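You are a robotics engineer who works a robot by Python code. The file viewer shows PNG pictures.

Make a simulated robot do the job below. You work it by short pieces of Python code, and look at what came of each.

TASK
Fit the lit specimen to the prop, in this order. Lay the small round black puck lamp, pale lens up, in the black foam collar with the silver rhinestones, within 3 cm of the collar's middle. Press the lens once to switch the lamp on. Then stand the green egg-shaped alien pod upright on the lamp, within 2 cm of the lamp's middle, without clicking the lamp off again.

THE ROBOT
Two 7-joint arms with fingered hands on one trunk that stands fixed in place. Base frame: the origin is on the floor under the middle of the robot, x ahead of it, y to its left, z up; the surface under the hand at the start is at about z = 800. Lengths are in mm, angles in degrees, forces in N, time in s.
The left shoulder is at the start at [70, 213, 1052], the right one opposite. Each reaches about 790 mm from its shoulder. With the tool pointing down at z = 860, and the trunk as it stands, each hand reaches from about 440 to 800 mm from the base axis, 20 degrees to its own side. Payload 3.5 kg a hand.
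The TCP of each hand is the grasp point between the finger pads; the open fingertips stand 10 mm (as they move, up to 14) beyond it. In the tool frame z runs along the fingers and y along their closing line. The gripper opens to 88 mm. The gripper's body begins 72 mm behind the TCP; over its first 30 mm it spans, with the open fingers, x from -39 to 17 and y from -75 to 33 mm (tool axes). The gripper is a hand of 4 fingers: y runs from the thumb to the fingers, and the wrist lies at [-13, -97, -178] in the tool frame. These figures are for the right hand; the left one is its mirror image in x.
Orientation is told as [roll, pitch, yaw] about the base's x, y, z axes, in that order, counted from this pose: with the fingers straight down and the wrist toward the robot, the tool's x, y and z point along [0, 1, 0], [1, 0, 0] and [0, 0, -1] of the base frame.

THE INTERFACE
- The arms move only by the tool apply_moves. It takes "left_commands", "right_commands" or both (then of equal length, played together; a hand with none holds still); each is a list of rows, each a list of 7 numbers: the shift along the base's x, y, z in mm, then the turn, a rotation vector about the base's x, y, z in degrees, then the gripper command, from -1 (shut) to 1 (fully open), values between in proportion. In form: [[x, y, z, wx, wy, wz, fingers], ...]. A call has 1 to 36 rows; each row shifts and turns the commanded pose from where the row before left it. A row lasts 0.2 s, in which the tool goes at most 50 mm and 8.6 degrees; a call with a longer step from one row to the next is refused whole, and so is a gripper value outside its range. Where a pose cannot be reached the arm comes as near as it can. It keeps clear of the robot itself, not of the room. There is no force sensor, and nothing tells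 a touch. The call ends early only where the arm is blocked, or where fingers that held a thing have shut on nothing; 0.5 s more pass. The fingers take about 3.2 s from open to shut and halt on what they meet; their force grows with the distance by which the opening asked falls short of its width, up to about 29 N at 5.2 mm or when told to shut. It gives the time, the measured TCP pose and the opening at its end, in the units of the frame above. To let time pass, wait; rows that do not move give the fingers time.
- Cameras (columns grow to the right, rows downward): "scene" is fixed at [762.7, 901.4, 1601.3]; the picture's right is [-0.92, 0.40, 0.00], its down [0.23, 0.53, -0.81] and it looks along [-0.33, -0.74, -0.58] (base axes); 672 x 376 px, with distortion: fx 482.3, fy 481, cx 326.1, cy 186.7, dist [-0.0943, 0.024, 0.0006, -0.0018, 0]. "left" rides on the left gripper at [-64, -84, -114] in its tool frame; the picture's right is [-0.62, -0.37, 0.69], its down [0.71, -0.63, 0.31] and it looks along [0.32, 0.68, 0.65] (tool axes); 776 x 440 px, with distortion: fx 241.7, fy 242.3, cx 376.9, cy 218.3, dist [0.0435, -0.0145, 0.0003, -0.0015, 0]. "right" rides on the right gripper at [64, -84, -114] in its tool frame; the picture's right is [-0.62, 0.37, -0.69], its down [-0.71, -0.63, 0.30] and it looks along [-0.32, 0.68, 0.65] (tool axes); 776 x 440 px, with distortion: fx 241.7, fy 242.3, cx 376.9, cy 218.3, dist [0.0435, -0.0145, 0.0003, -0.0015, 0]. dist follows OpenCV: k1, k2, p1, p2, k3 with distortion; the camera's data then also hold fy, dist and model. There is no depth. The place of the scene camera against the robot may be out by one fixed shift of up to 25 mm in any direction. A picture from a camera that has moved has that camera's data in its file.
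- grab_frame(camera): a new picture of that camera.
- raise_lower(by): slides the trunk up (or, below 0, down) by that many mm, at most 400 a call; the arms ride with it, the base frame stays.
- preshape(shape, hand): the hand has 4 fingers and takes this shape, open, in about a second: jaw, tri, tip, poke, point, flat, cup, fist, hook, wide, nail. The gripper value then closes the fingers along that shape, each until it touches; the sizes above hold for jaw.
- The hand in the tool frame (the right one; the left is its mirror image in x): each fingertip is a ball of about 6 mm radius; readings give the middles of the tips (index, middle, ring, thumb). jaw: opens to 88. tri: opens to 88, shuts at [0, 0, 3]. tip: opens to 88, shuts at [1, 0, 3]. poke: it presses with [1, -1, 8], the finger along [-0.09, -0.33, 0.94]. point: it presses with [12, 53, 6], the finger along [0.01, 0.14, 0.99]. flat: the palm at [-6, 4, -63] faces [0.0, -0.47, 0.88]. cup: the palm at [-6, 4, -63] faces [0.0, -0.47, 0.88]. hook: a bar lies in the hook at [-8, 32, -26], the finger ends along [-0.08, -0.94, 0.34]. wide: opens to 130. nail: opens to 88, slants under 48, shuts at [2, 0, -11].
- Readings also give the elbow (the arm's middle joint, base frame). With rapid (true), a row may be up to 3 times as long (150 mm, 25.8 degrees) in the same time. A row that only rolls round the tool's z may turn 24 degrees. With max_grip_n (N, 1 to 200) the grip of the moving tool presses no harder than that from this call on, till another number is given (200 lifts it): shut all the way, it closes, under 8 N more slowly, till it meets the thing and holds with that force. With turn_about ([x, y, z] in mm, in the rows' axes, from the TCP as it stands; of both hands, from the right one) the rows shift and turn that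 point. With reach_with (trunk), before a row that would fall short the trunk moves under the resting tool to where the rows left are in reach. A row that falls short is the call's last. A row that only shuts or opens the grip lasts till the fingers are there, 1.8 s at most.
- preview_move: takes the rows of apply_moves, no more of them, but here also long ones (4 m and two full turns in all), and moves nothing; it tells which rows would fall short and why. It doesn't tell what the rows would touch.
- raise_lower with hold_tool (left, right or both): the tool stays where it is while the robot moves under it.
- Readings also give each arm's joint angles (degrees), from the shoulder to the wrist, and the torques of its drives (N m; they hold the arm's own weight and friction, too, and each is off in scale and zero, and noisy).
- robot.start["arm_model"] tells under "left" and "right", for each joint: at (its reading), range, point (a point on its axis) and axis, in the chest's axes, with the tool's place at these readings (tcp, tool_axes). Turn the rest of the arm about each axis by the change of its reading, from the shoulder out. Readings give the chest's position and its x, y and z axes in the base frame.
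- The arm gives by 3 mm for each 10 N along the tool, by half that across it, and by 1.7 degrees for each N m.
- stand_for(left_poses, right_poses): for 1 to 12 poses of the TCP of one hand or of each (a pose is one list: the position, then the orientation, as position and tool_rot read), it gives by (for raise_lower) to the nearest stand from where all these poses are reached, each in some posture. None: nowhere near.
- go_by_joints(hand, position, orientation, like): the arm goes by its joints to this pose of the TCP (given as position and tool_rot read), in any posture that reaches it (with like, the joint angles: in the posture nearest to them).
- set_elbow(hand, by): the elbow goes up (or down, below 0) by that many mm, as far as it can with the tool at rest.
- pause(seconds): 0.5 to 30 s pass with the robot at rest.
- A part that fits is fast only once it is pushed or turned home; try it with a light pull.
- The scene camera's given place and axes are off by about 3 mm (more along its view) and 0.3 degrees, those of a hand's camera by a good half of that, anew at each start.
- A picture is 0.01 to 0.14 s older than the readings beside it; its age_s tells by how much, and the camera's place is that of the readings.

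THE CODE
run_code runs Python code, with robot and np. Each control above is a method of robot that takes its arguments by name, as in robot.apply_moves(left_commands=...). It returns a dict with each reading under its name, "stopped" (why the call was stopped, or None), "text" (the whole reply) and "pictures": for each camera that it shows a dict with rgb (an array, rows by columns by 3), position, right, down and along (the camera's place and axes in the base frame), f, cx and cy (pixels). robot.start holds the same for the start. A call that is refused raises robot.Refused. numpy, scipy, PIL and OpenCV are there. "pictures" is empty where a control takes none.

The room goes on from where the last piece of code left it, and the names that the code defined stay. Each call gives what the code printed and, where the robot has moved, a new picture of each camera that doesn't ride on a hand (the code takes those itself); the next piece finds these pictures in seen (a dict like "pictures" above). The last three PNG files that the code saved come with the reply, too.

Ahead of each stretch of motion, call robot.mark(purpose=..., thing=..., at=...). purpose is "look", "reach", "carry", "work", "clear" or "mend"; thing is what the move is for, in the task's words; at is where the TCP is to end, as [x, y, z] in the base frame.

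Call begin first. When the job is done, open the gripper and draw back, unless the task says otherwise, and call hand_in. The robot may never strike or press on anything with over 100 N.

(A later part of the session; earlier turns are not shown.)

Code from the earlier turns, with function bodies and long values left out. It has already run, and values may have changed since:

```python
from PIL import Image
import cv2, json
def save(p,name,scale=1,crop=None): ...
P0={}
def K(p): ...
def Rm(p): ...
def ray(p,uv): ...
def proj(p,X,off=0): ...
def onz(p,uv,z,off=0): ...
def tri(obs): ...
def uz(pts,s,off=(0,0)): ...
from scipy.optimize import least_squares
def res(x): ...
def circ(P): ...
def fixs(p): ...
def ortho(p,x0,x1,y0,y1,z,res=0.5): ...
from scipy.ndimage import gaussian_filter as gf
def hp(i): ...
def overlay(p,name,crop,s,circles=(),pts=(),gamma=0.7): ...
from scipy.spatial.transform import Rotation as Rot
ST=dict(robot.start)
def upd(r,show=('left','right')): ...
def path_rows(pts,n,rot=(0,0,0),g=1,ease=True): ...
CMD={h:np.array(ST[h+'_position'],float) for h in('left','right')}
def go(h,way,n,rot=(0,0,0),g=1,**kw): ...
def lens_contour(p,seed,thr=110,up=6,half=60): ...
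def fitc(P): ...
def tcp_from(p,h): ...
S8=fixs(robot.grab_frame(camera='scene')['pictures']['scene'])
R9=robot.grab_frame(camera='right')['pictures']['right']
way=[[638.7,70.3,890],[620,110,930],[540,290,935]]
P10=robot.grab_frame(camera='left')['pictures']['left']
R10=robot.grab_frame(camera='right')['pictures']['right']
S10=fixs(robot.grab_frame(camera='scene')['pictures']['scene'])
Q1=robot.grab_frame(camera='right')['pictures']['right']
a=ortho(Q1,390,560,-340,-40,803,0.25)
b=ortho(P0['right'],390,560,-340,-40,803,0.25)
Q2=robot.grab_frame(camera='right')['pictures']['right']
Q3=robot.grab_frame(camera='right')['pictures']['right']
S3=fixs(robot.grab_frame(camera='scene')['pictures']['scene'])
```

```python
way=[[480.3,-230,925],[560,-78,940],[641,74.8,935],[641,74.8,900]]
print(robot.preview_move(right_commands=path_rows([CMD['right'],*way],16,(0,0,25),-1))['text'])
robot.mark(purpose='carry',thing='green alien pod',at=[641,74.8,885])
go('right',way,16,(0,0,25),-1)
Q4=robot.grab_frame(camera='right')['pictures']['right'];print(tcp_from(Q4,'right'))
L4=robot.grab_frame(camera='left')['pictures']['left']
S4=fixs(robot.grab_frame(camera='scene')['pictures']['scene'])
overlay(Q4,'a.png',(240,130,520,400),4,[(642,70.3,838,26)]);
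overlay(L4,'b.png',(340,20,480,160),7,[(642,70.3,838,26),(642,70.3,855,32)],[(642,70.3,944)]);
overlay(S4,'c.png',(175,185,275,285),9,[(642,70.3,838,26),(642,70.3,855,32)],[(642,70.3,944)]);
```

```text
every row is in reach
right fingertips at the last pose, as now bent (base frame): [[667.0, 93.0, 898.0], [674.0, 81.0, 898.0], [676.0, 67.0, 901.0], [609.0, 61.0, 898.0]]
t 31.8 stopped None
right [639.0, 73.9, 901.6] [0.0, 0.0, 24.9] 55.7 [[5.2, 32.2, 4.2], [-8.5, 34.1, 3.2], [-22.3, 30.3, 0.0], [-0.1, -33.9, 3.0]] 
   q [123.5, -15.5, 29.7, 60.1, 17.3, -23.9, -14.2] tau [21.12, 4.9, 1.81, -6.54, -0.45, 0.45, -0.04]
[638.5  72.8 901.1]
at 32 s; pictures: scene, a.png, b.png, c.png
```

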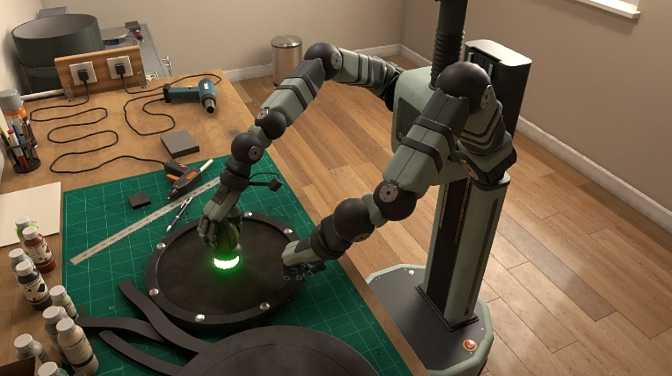

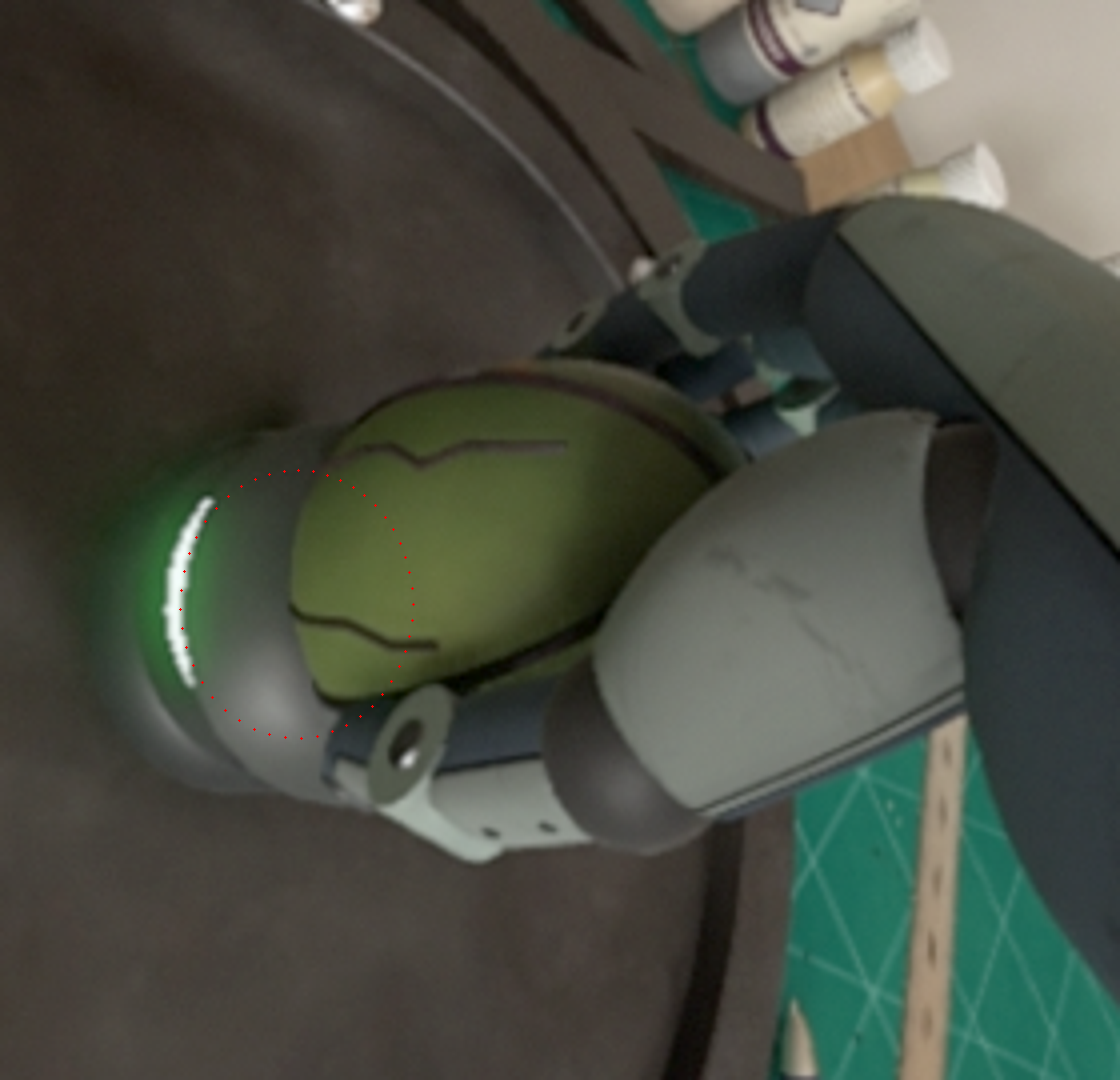

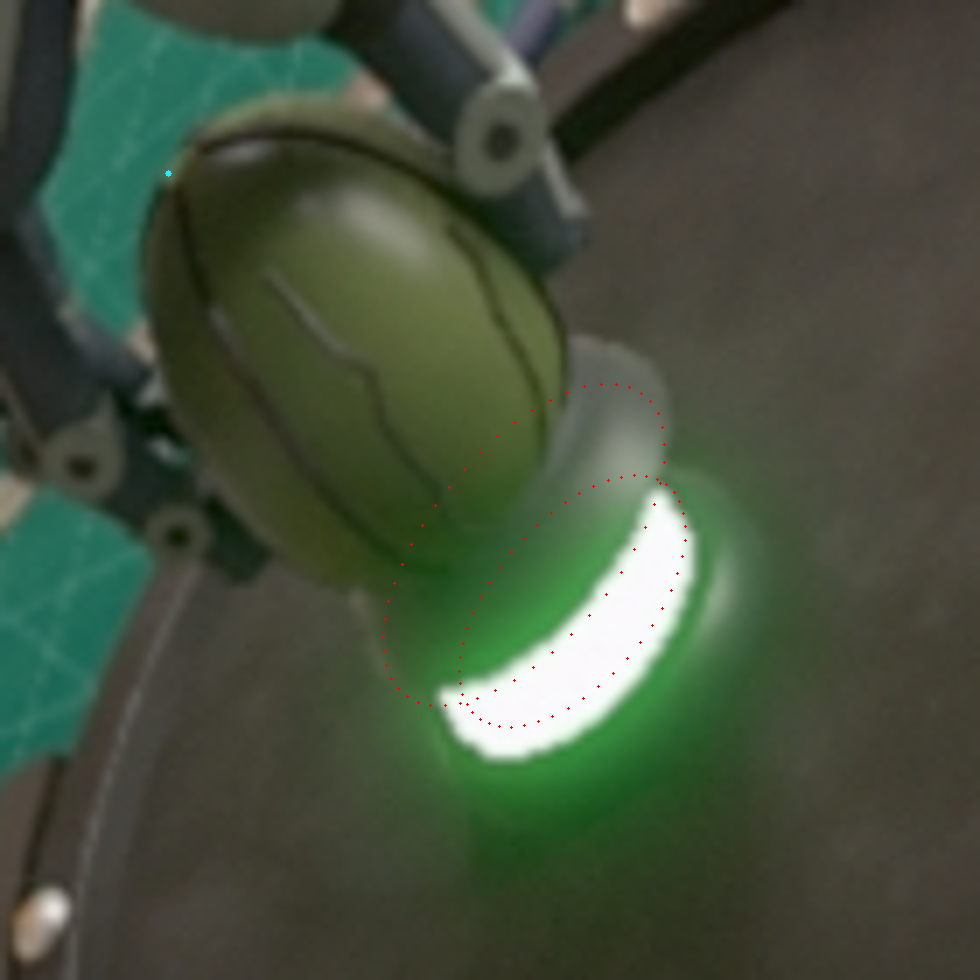

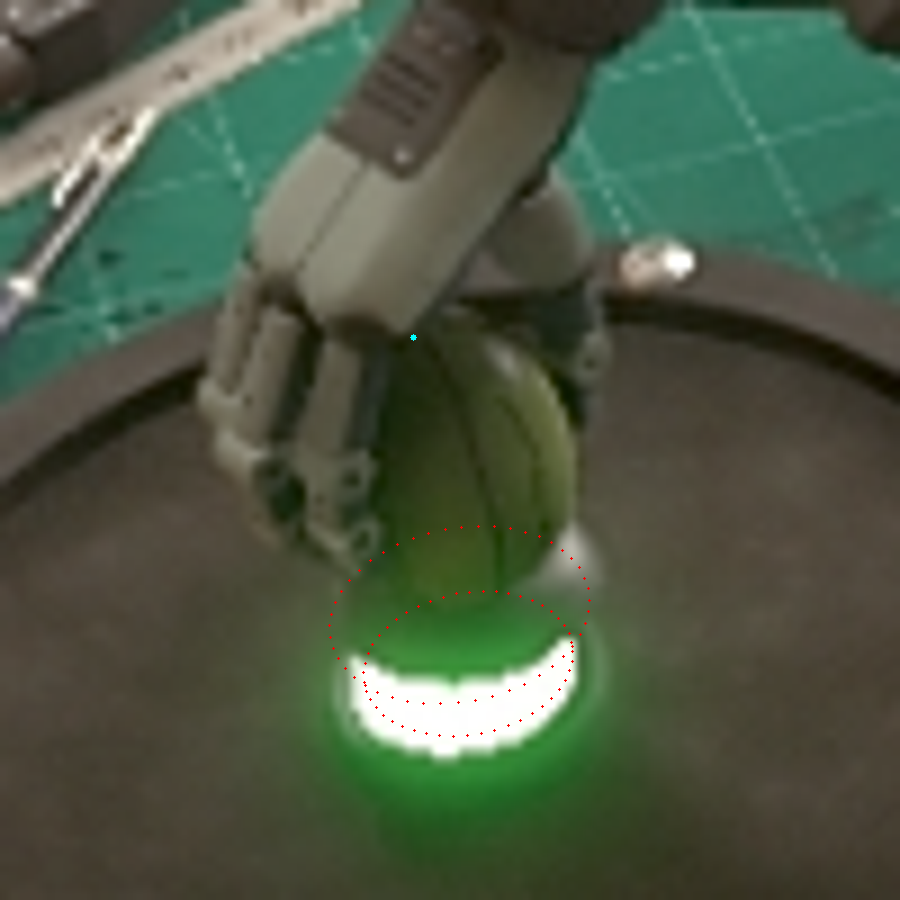

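```python
robot.mark(purpose='carry',thing='green alien pod',at=[641.7,75,885])
go('right',[[644,76.6,894],[644,76.6,886]],5,g=-1)
def grab3():
    return [robot.grab_frame(camera='right')['pictures']['right'],robot.grab_frame(camera='left')['pictures']['left'],fixs(robot.grab_frame(camera='scene')['pictures']['scene'])]
def shift(a,b,box):
    x0,y0,x1,y1=box
    f=lambda p:(lambda g:(gf(g,0.8)-gf(g,5)).astype('f4'))(np.log(p['rgb'].astype(float).mean(2)+20))
    A,B=f(a),f(b)
    W=np.array([[1,0,x0],[0,1,y0]],'f4')
    m=cv2.matchTemplate(B[max(0,y0-14):y1+14,x0-14:x1+14],A[y0:y1,x0:x1],cv2.TM_CCOEFF_NORMED);l=cv2.minMaxLoc(m)[3]
    W[:,2]=[x0-14+l[0],max(0,y0-14)+l[1]]
    cc,W=cv2.findTransformECC(A[y0:y1,x0:x1].copy(),B,W,cv2.MOTION_TRANSLATION,(3,100,1e-6),None,1)
    return '(%.2f, %.2f) cc %.2f'%(W[0,2]-x0,W[1,2]-y0,cc)
G5=grab3();print(tcp_from(G5[0],'right'))
print('in hand Q3->Q4',shift(Q3,Q4,(318,232,385,298)),'Q4->5',shift(Q4,G5[0],(318,232,385,298)))
print('left view',shift(L4,G5[1],(365,38,415,95)))
overlay(G5[0],'a.png',(240,130,520,400),4,[]);
overlay(G5[1],'b.png',(340,20,480,160),7,[]);
overlay(G5[2],'c.png',(175,185,275,285),9,[]);
```

```text
t 33.9 stopped None
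right [643.2, 76.2, 885.4] [-0.1, 0.0, 24.9] 55.7 [[5.2, 32.2, 4.2], [-8.5, 34.1, 3.2], [-22.3, 30.3, 0.0], [-0.1, -33.9, 3.0]] 
   q [121.0, -16.3, 28.8, 58.0, 17.0, -23.3, -14.4] tau [20.44, 4.6, 1.87, -5.79, -0.34, 0.33, 0.02]
[643.   75.5 886.9]
in hand Q3->Q4 (-0.18, 0.72) cc 0.78 Q4->5 (0.43, -0.00) cc 0.97
left view (5.19, 13.89) cc 0.77
at 34 s; pictures: scene, a.png, b.png, c.png
```

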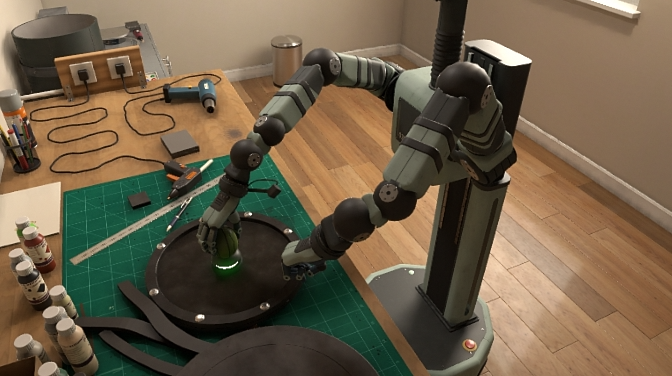

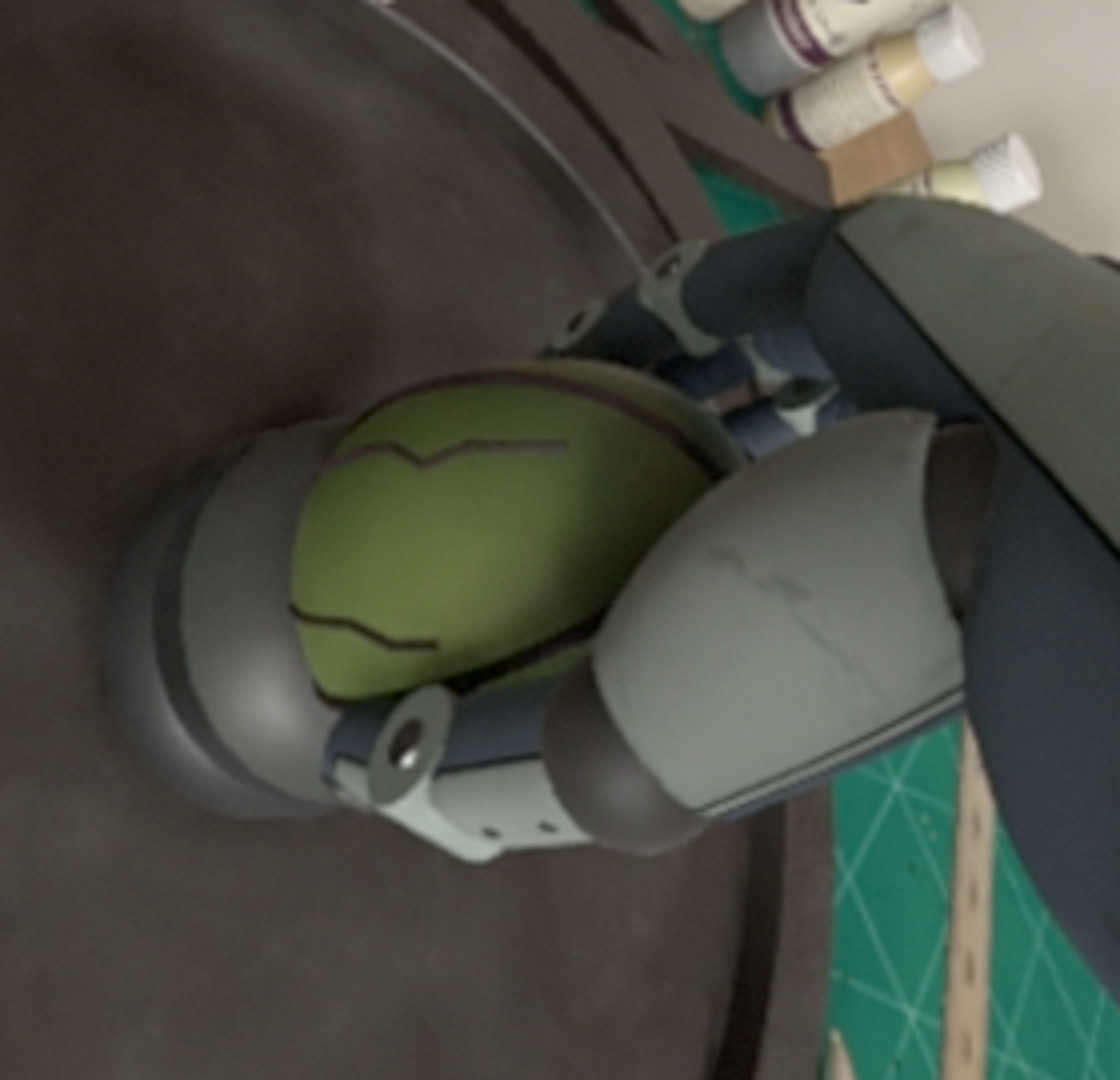

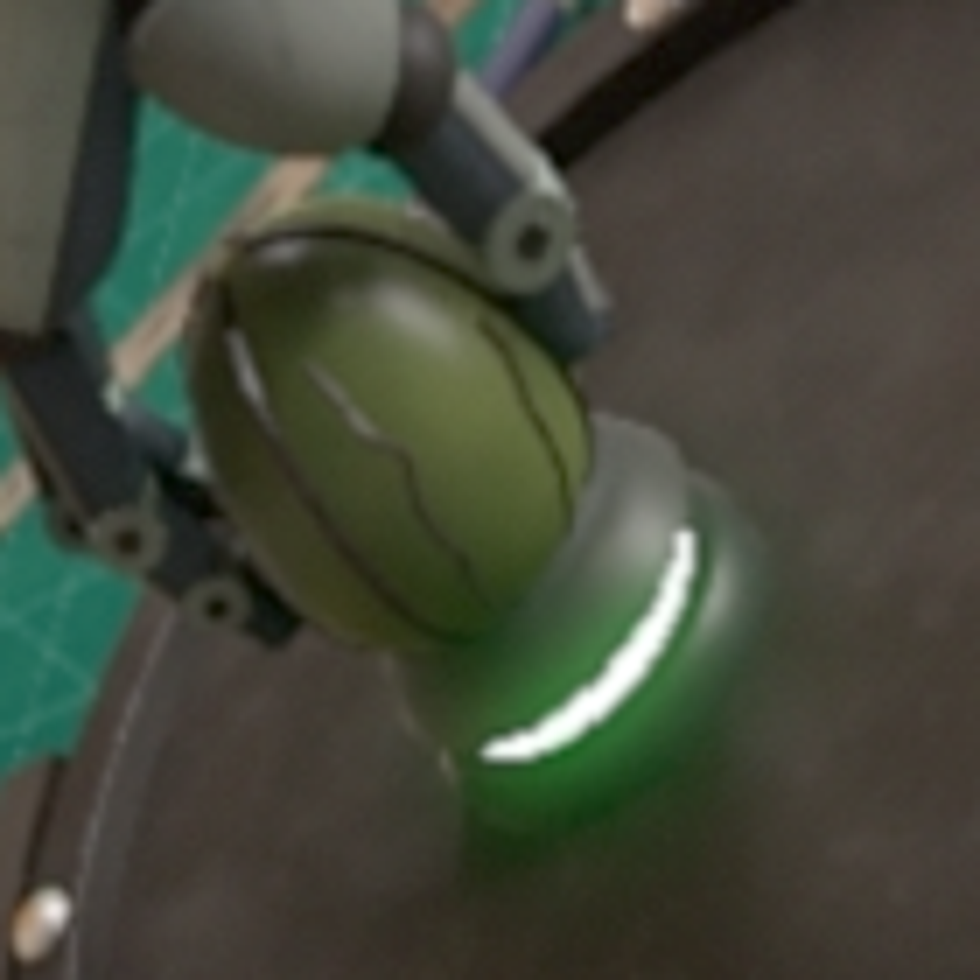

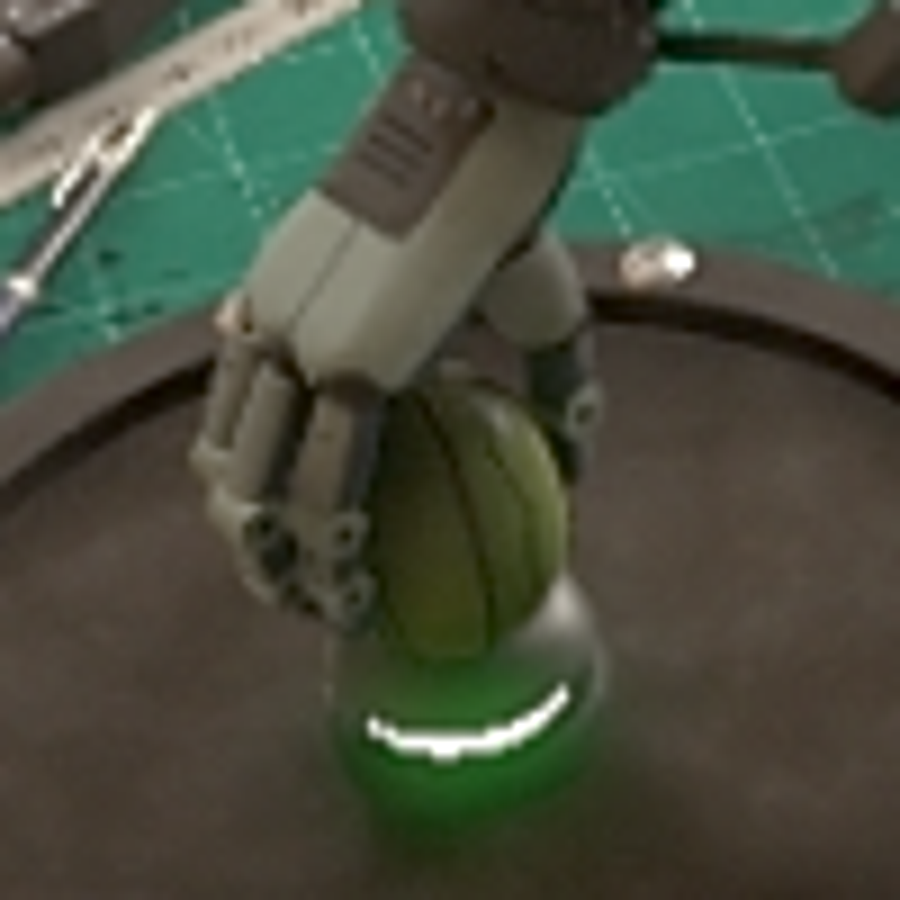

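```python
robot.mark(purpose='clear',thing='green alien pod',at=[643,76,886])
upd(robot.apply_moves(right_commands=[[0,0,0,0,0,0,1]]),('right',))
G6=grab3();print(tcp_from(G6[0],'right'))
print('in hand',shift(G5[0],G6[0],(318,232,385,298)))
print('left view',shift(G5[1],G6[1],(372,55,418,108)))
overlay(G6[0],'a.png',(240,130,520,400),4,[]);
overlay(G6[1],'b.png',(340,20,480,160),7,[]);
overlay(G6[2],'c.png',(175,185,275,285),9,[]);
```

```text
t 35.5 stopped None
right [643.1, 76.2, 885.1] [-0.1, 0.0, 24.9] 87.1 [[4.8, 47.3, 2.9], [-9.7, 48.2, 4.3], [-23.4, 50.2, 0.3], [0.4, -49.8, 0.9]] 
   q [121.0, -16.3, 28.8, 58.0, 17.0, -23.3, -14.4] tau [21.12, 3.86, 2.0, -6.44, -0.33, 0.45, -0.03]
[642.9  75.5 886.6]
in hand (4.65, 4.76) cc 0.51
left view (1.35, -0.16) cc 0.59
at 36 s; pictures: scene, a.png, b.png, c.png
```

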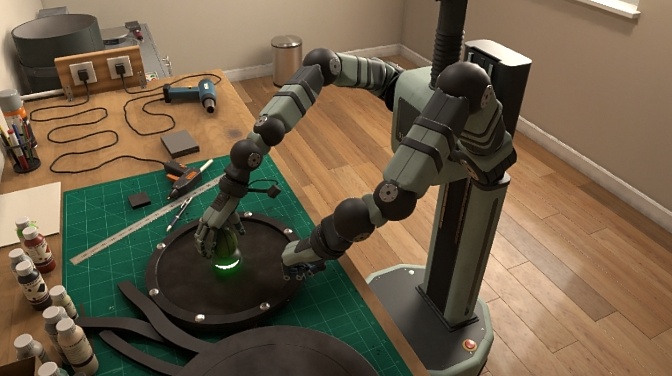

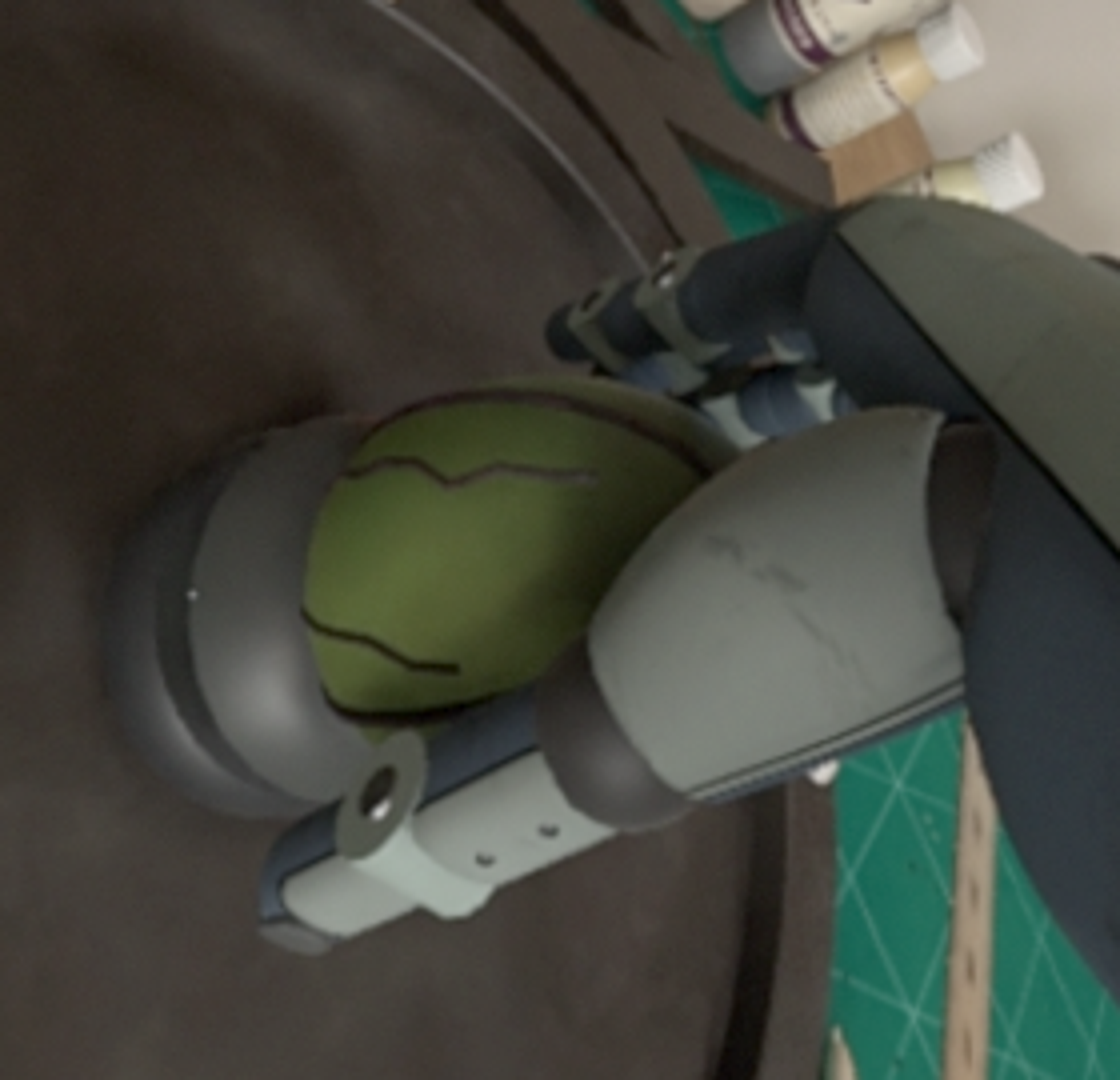

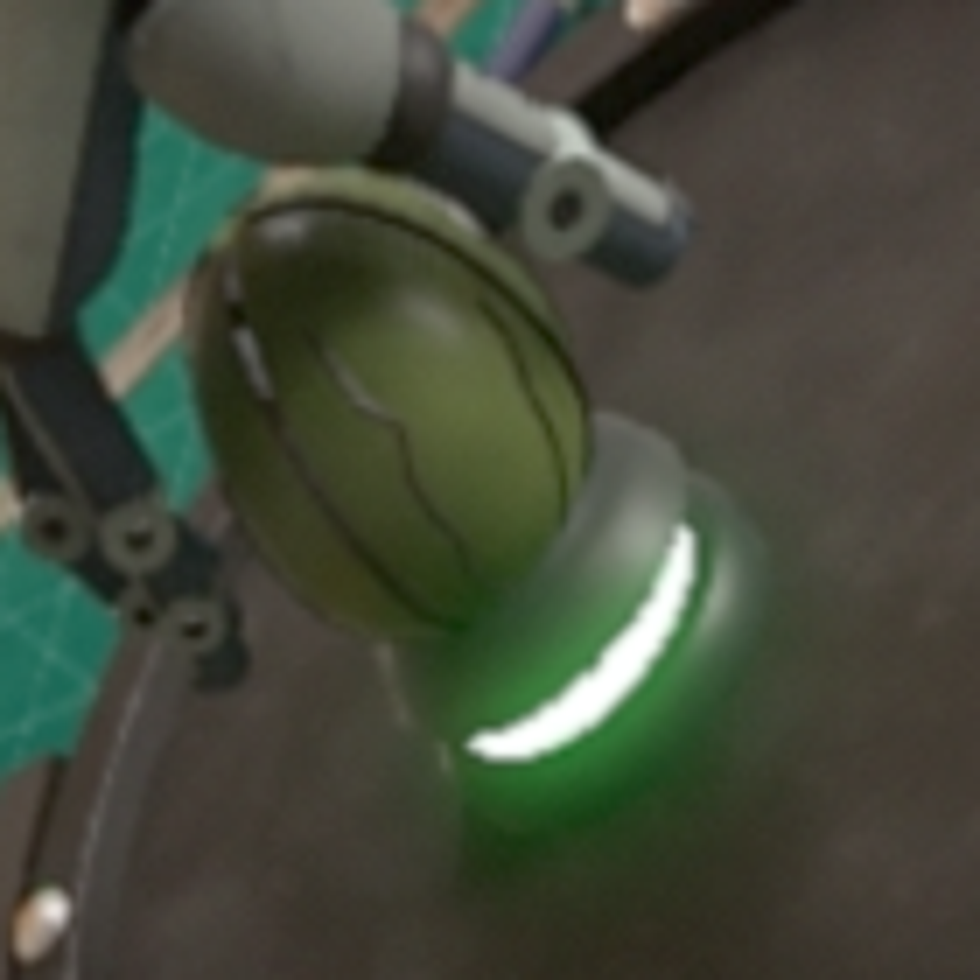

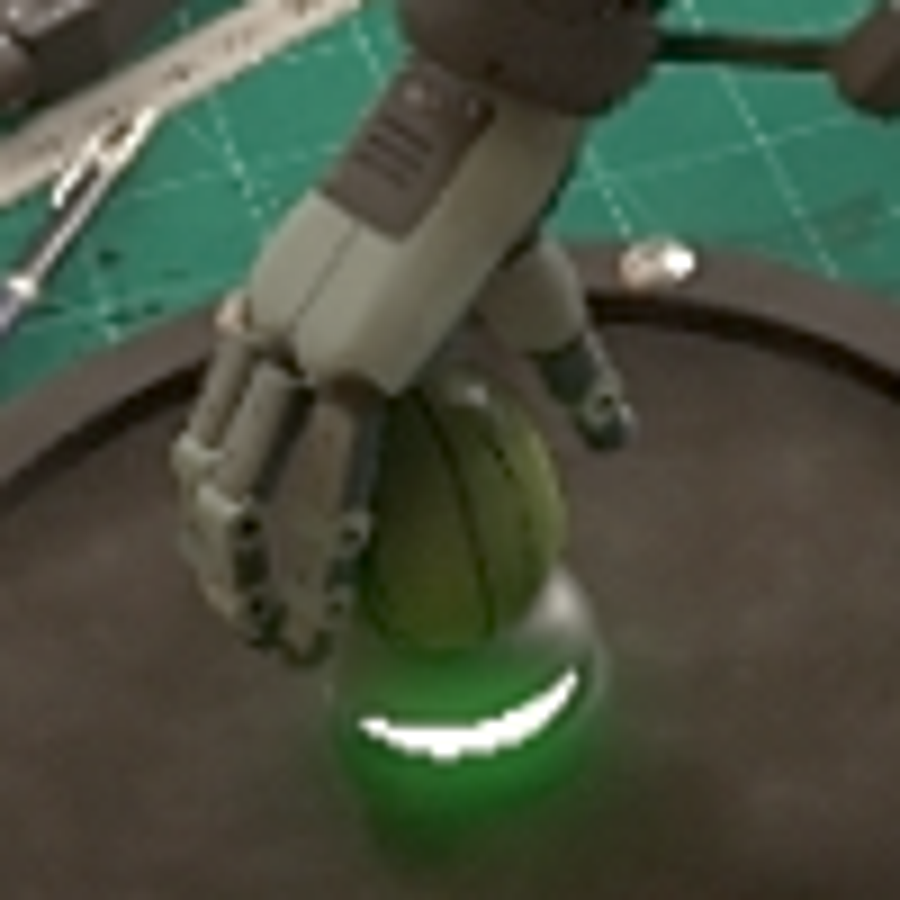

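```python
G7=grab3()
print('in hand',shift(G6[0],G7[0],(322,236,385,300)))
print('left view',shift(G6[1],G7[1],(372,55,418,108)))
def side(ps,name,crop,s): Image.fromarray(np.hstack([overlay(p,None,crop,s) for p in ps])).save(name)
side([G5[1],G7[1]],'a.png',(360,36,456,142),9)
side([G5[0],G7[0]],'b.png',(260,210,430,345),5)
side([G5[2],G7[2]],'c.png',(205,220,250,280),16)
```

```text
in hand (-0.02, -0.01) cc 0.99
left view (0.01, 0.02) cc 1.00
at 36 s; pictures: a.png, b.png, c.png
```

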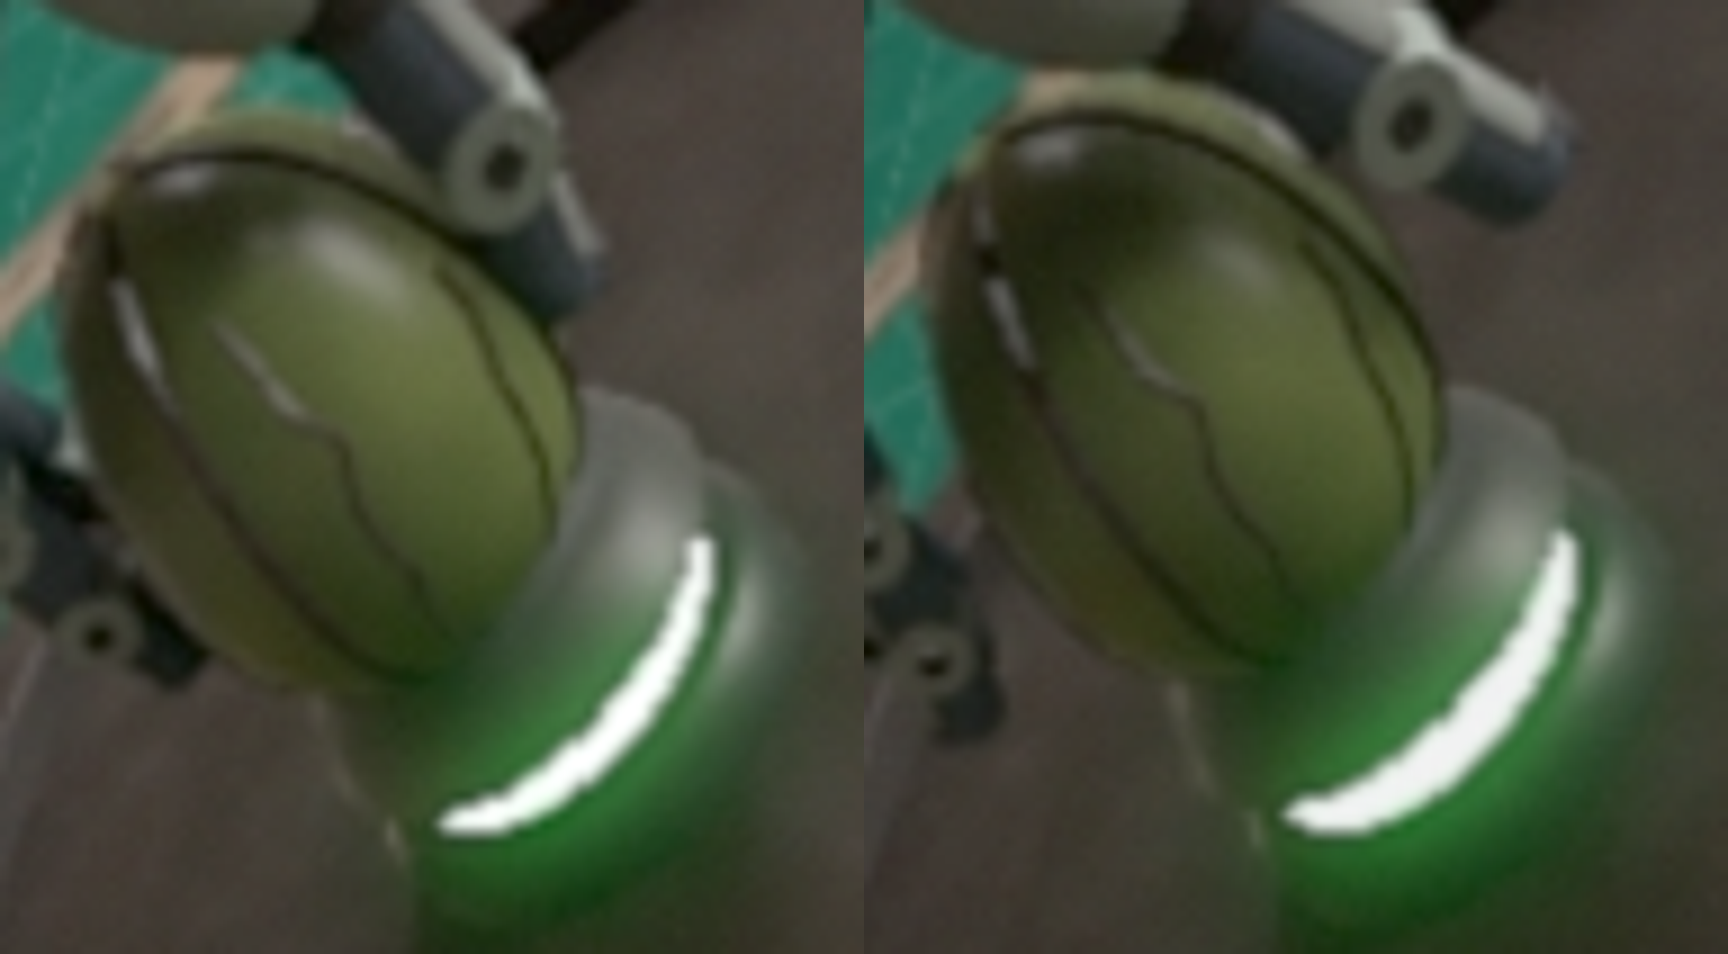

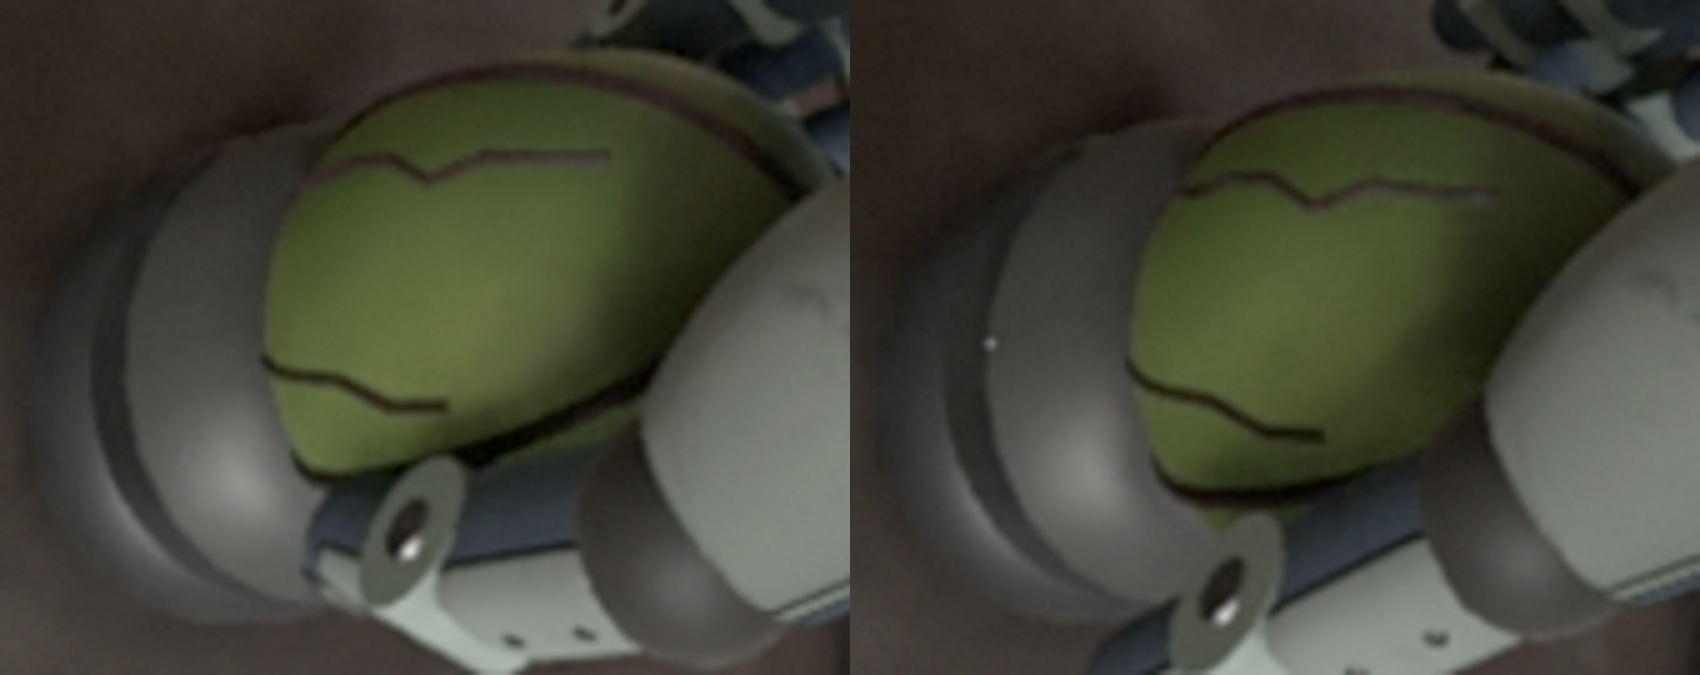

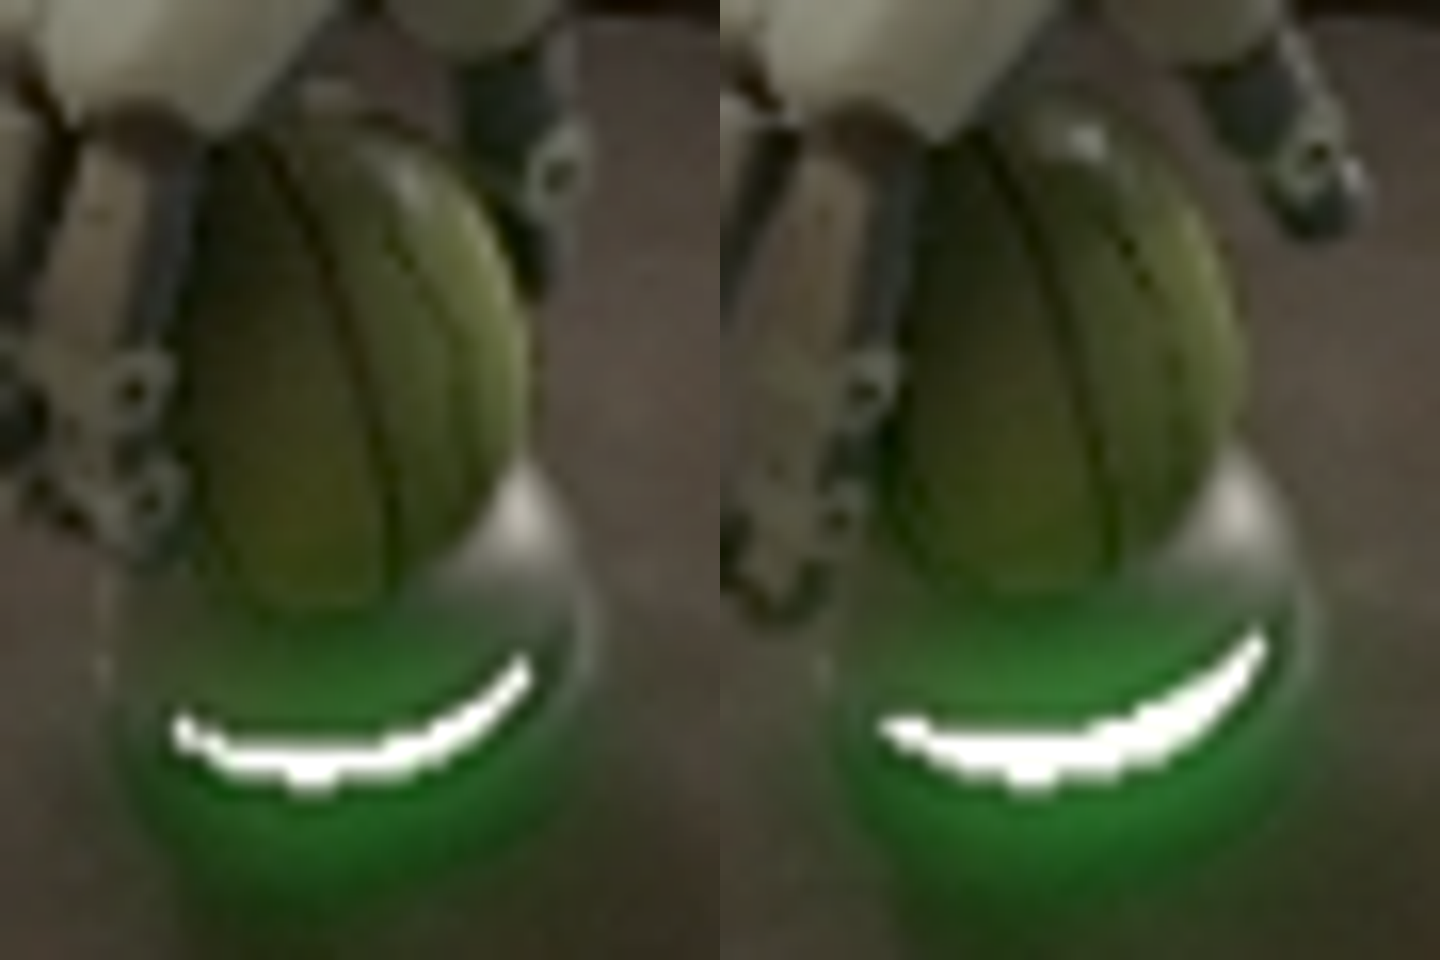

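```python
# egg as a rough ellipsoid about the held pod's axis
pc=np.array([643.4,71.9,841.0])
def hit(p,uv):
    d=ray(p,uv);sc=np.array([31.,31,48]);o=(p['position']-pc-[0,0,41])/sc;e=d/sc
    a,b,c=e@e,2*o@e,o@o-1;t=(-b-np.sqrt(max(b*b-4*a*c,0)))/(2*a);return p['position']+t*d
fl5=uz([(130,182),(338,437),(438,270),(360,520)],9,(360,36));fl7=uz([(1000-864,142),(1197-864,403),(1303-864,240),(1215-864,485)],9,(360,36))
fr5=uz([(428,182),(610,160),(447,407),(387,406),(337,380),(485,156)],5,(260,210));fr7=uz([(1312-850,205),(1496-850,198),(1324-850,436),(1265-850,432),(1210-850,400),(1372-850,185)],5,(260,210))
obs=[(G7[1],hit(G5[1],a),b) for a,b in zip(fl5,fl7)]+[(G7[0],hit(G5[0],a),b) for a,b in zip(fr5,fr7)]
s=least_squares(lambda x:np.concatenate([proj(p,pc+x[3:]+Rot.from_rotvec(x[:3],degrees=True).apply(Y-pc))-b for p,Y,b in obs]),np.zeros(6))
print('rot, shift',s.x,np.abs(s.fun).max())
for nm,p,seed in(('left',P10,(420,108)),('right',R10,(160,136)),('scene',S10,(226,259))):
    c=lens_contour(p,seed,190)
    print(nm,[fitc(onz(p,c,z))[0] for z in(836,838,840)])
def az(p,uvs):
    d=ray(p,uvs);a=np.degrees(np.arctan2(d[:,1],d[:,0]));return a
c=lens_contour(P10,(420,108),190);a=az(P10,c);print('lens az left',(a.min()+a.max())/2)
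def upright_view(p,target,w=130,h=170,s=6):
    d=np.array(target)-p['position'];D=np.linalg.norm(d);d/=D
    r=np.cross(d,[0,0,1]);r/=np.linalg.norm(r);dn=np.cross(d,r)
    U,V=np.meshgrid((np.arange(w*s)-w*s/2)/s,(np.arange(h*s)-h*s*0.68)/s)
    uv=proj(p,(np.array(target)+U[...,None]*r+V[...,None]*dn).reshape(-1,3)).reshape(h*s,w*s,2).astype('f4')
    im=cv2.remap((255*(p['rgb']/255.)**0.6).astype('u1'),uv[...,0],uv[...,1],cv2.INTER_CUBIC)
    im[::6,w*s//2]=(255,0,0)
    return im
Image.fromarray(np.hstack([upright_view(p,(642.5,72,838),110,150,5) for p in(P10,G5[1],G7[1])])).save('a.png')
Image.fromarray(np.hstack([upright_view(p,(642.5,72,838),110,150,5) for p in(Q4,G5[0],G7[0])])).save('b.png')
Image.fromarray(np.hstack([upright_view(p,(642.5,72,838),110,150,5) for p in(S8,G5[2],G7[2])])).save('c.png')
```

```text
rot, shift [ 3.2 -0.1 -0.1  0.8 -0.6  1. ] 0.5889501078676176
left [array([645.1,  71.9,  29.5]), array([643.1,  74. ,  29.2]), array([641.2,  76.1,  28.9])]
right [array([643.8,  73.6,  28. ]), array([642.8,  72.8,  27.8]), array([641.8,  72. ,  27.7])]
scene [array([643.3,  70. ,  28.6]), array([643.6,  72.1,  28.6]), array([643.9,  74.2,  28.5])]
lens az left -46.71639846847268
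at 36 s; pictures: a.png, b.png, c.png
```

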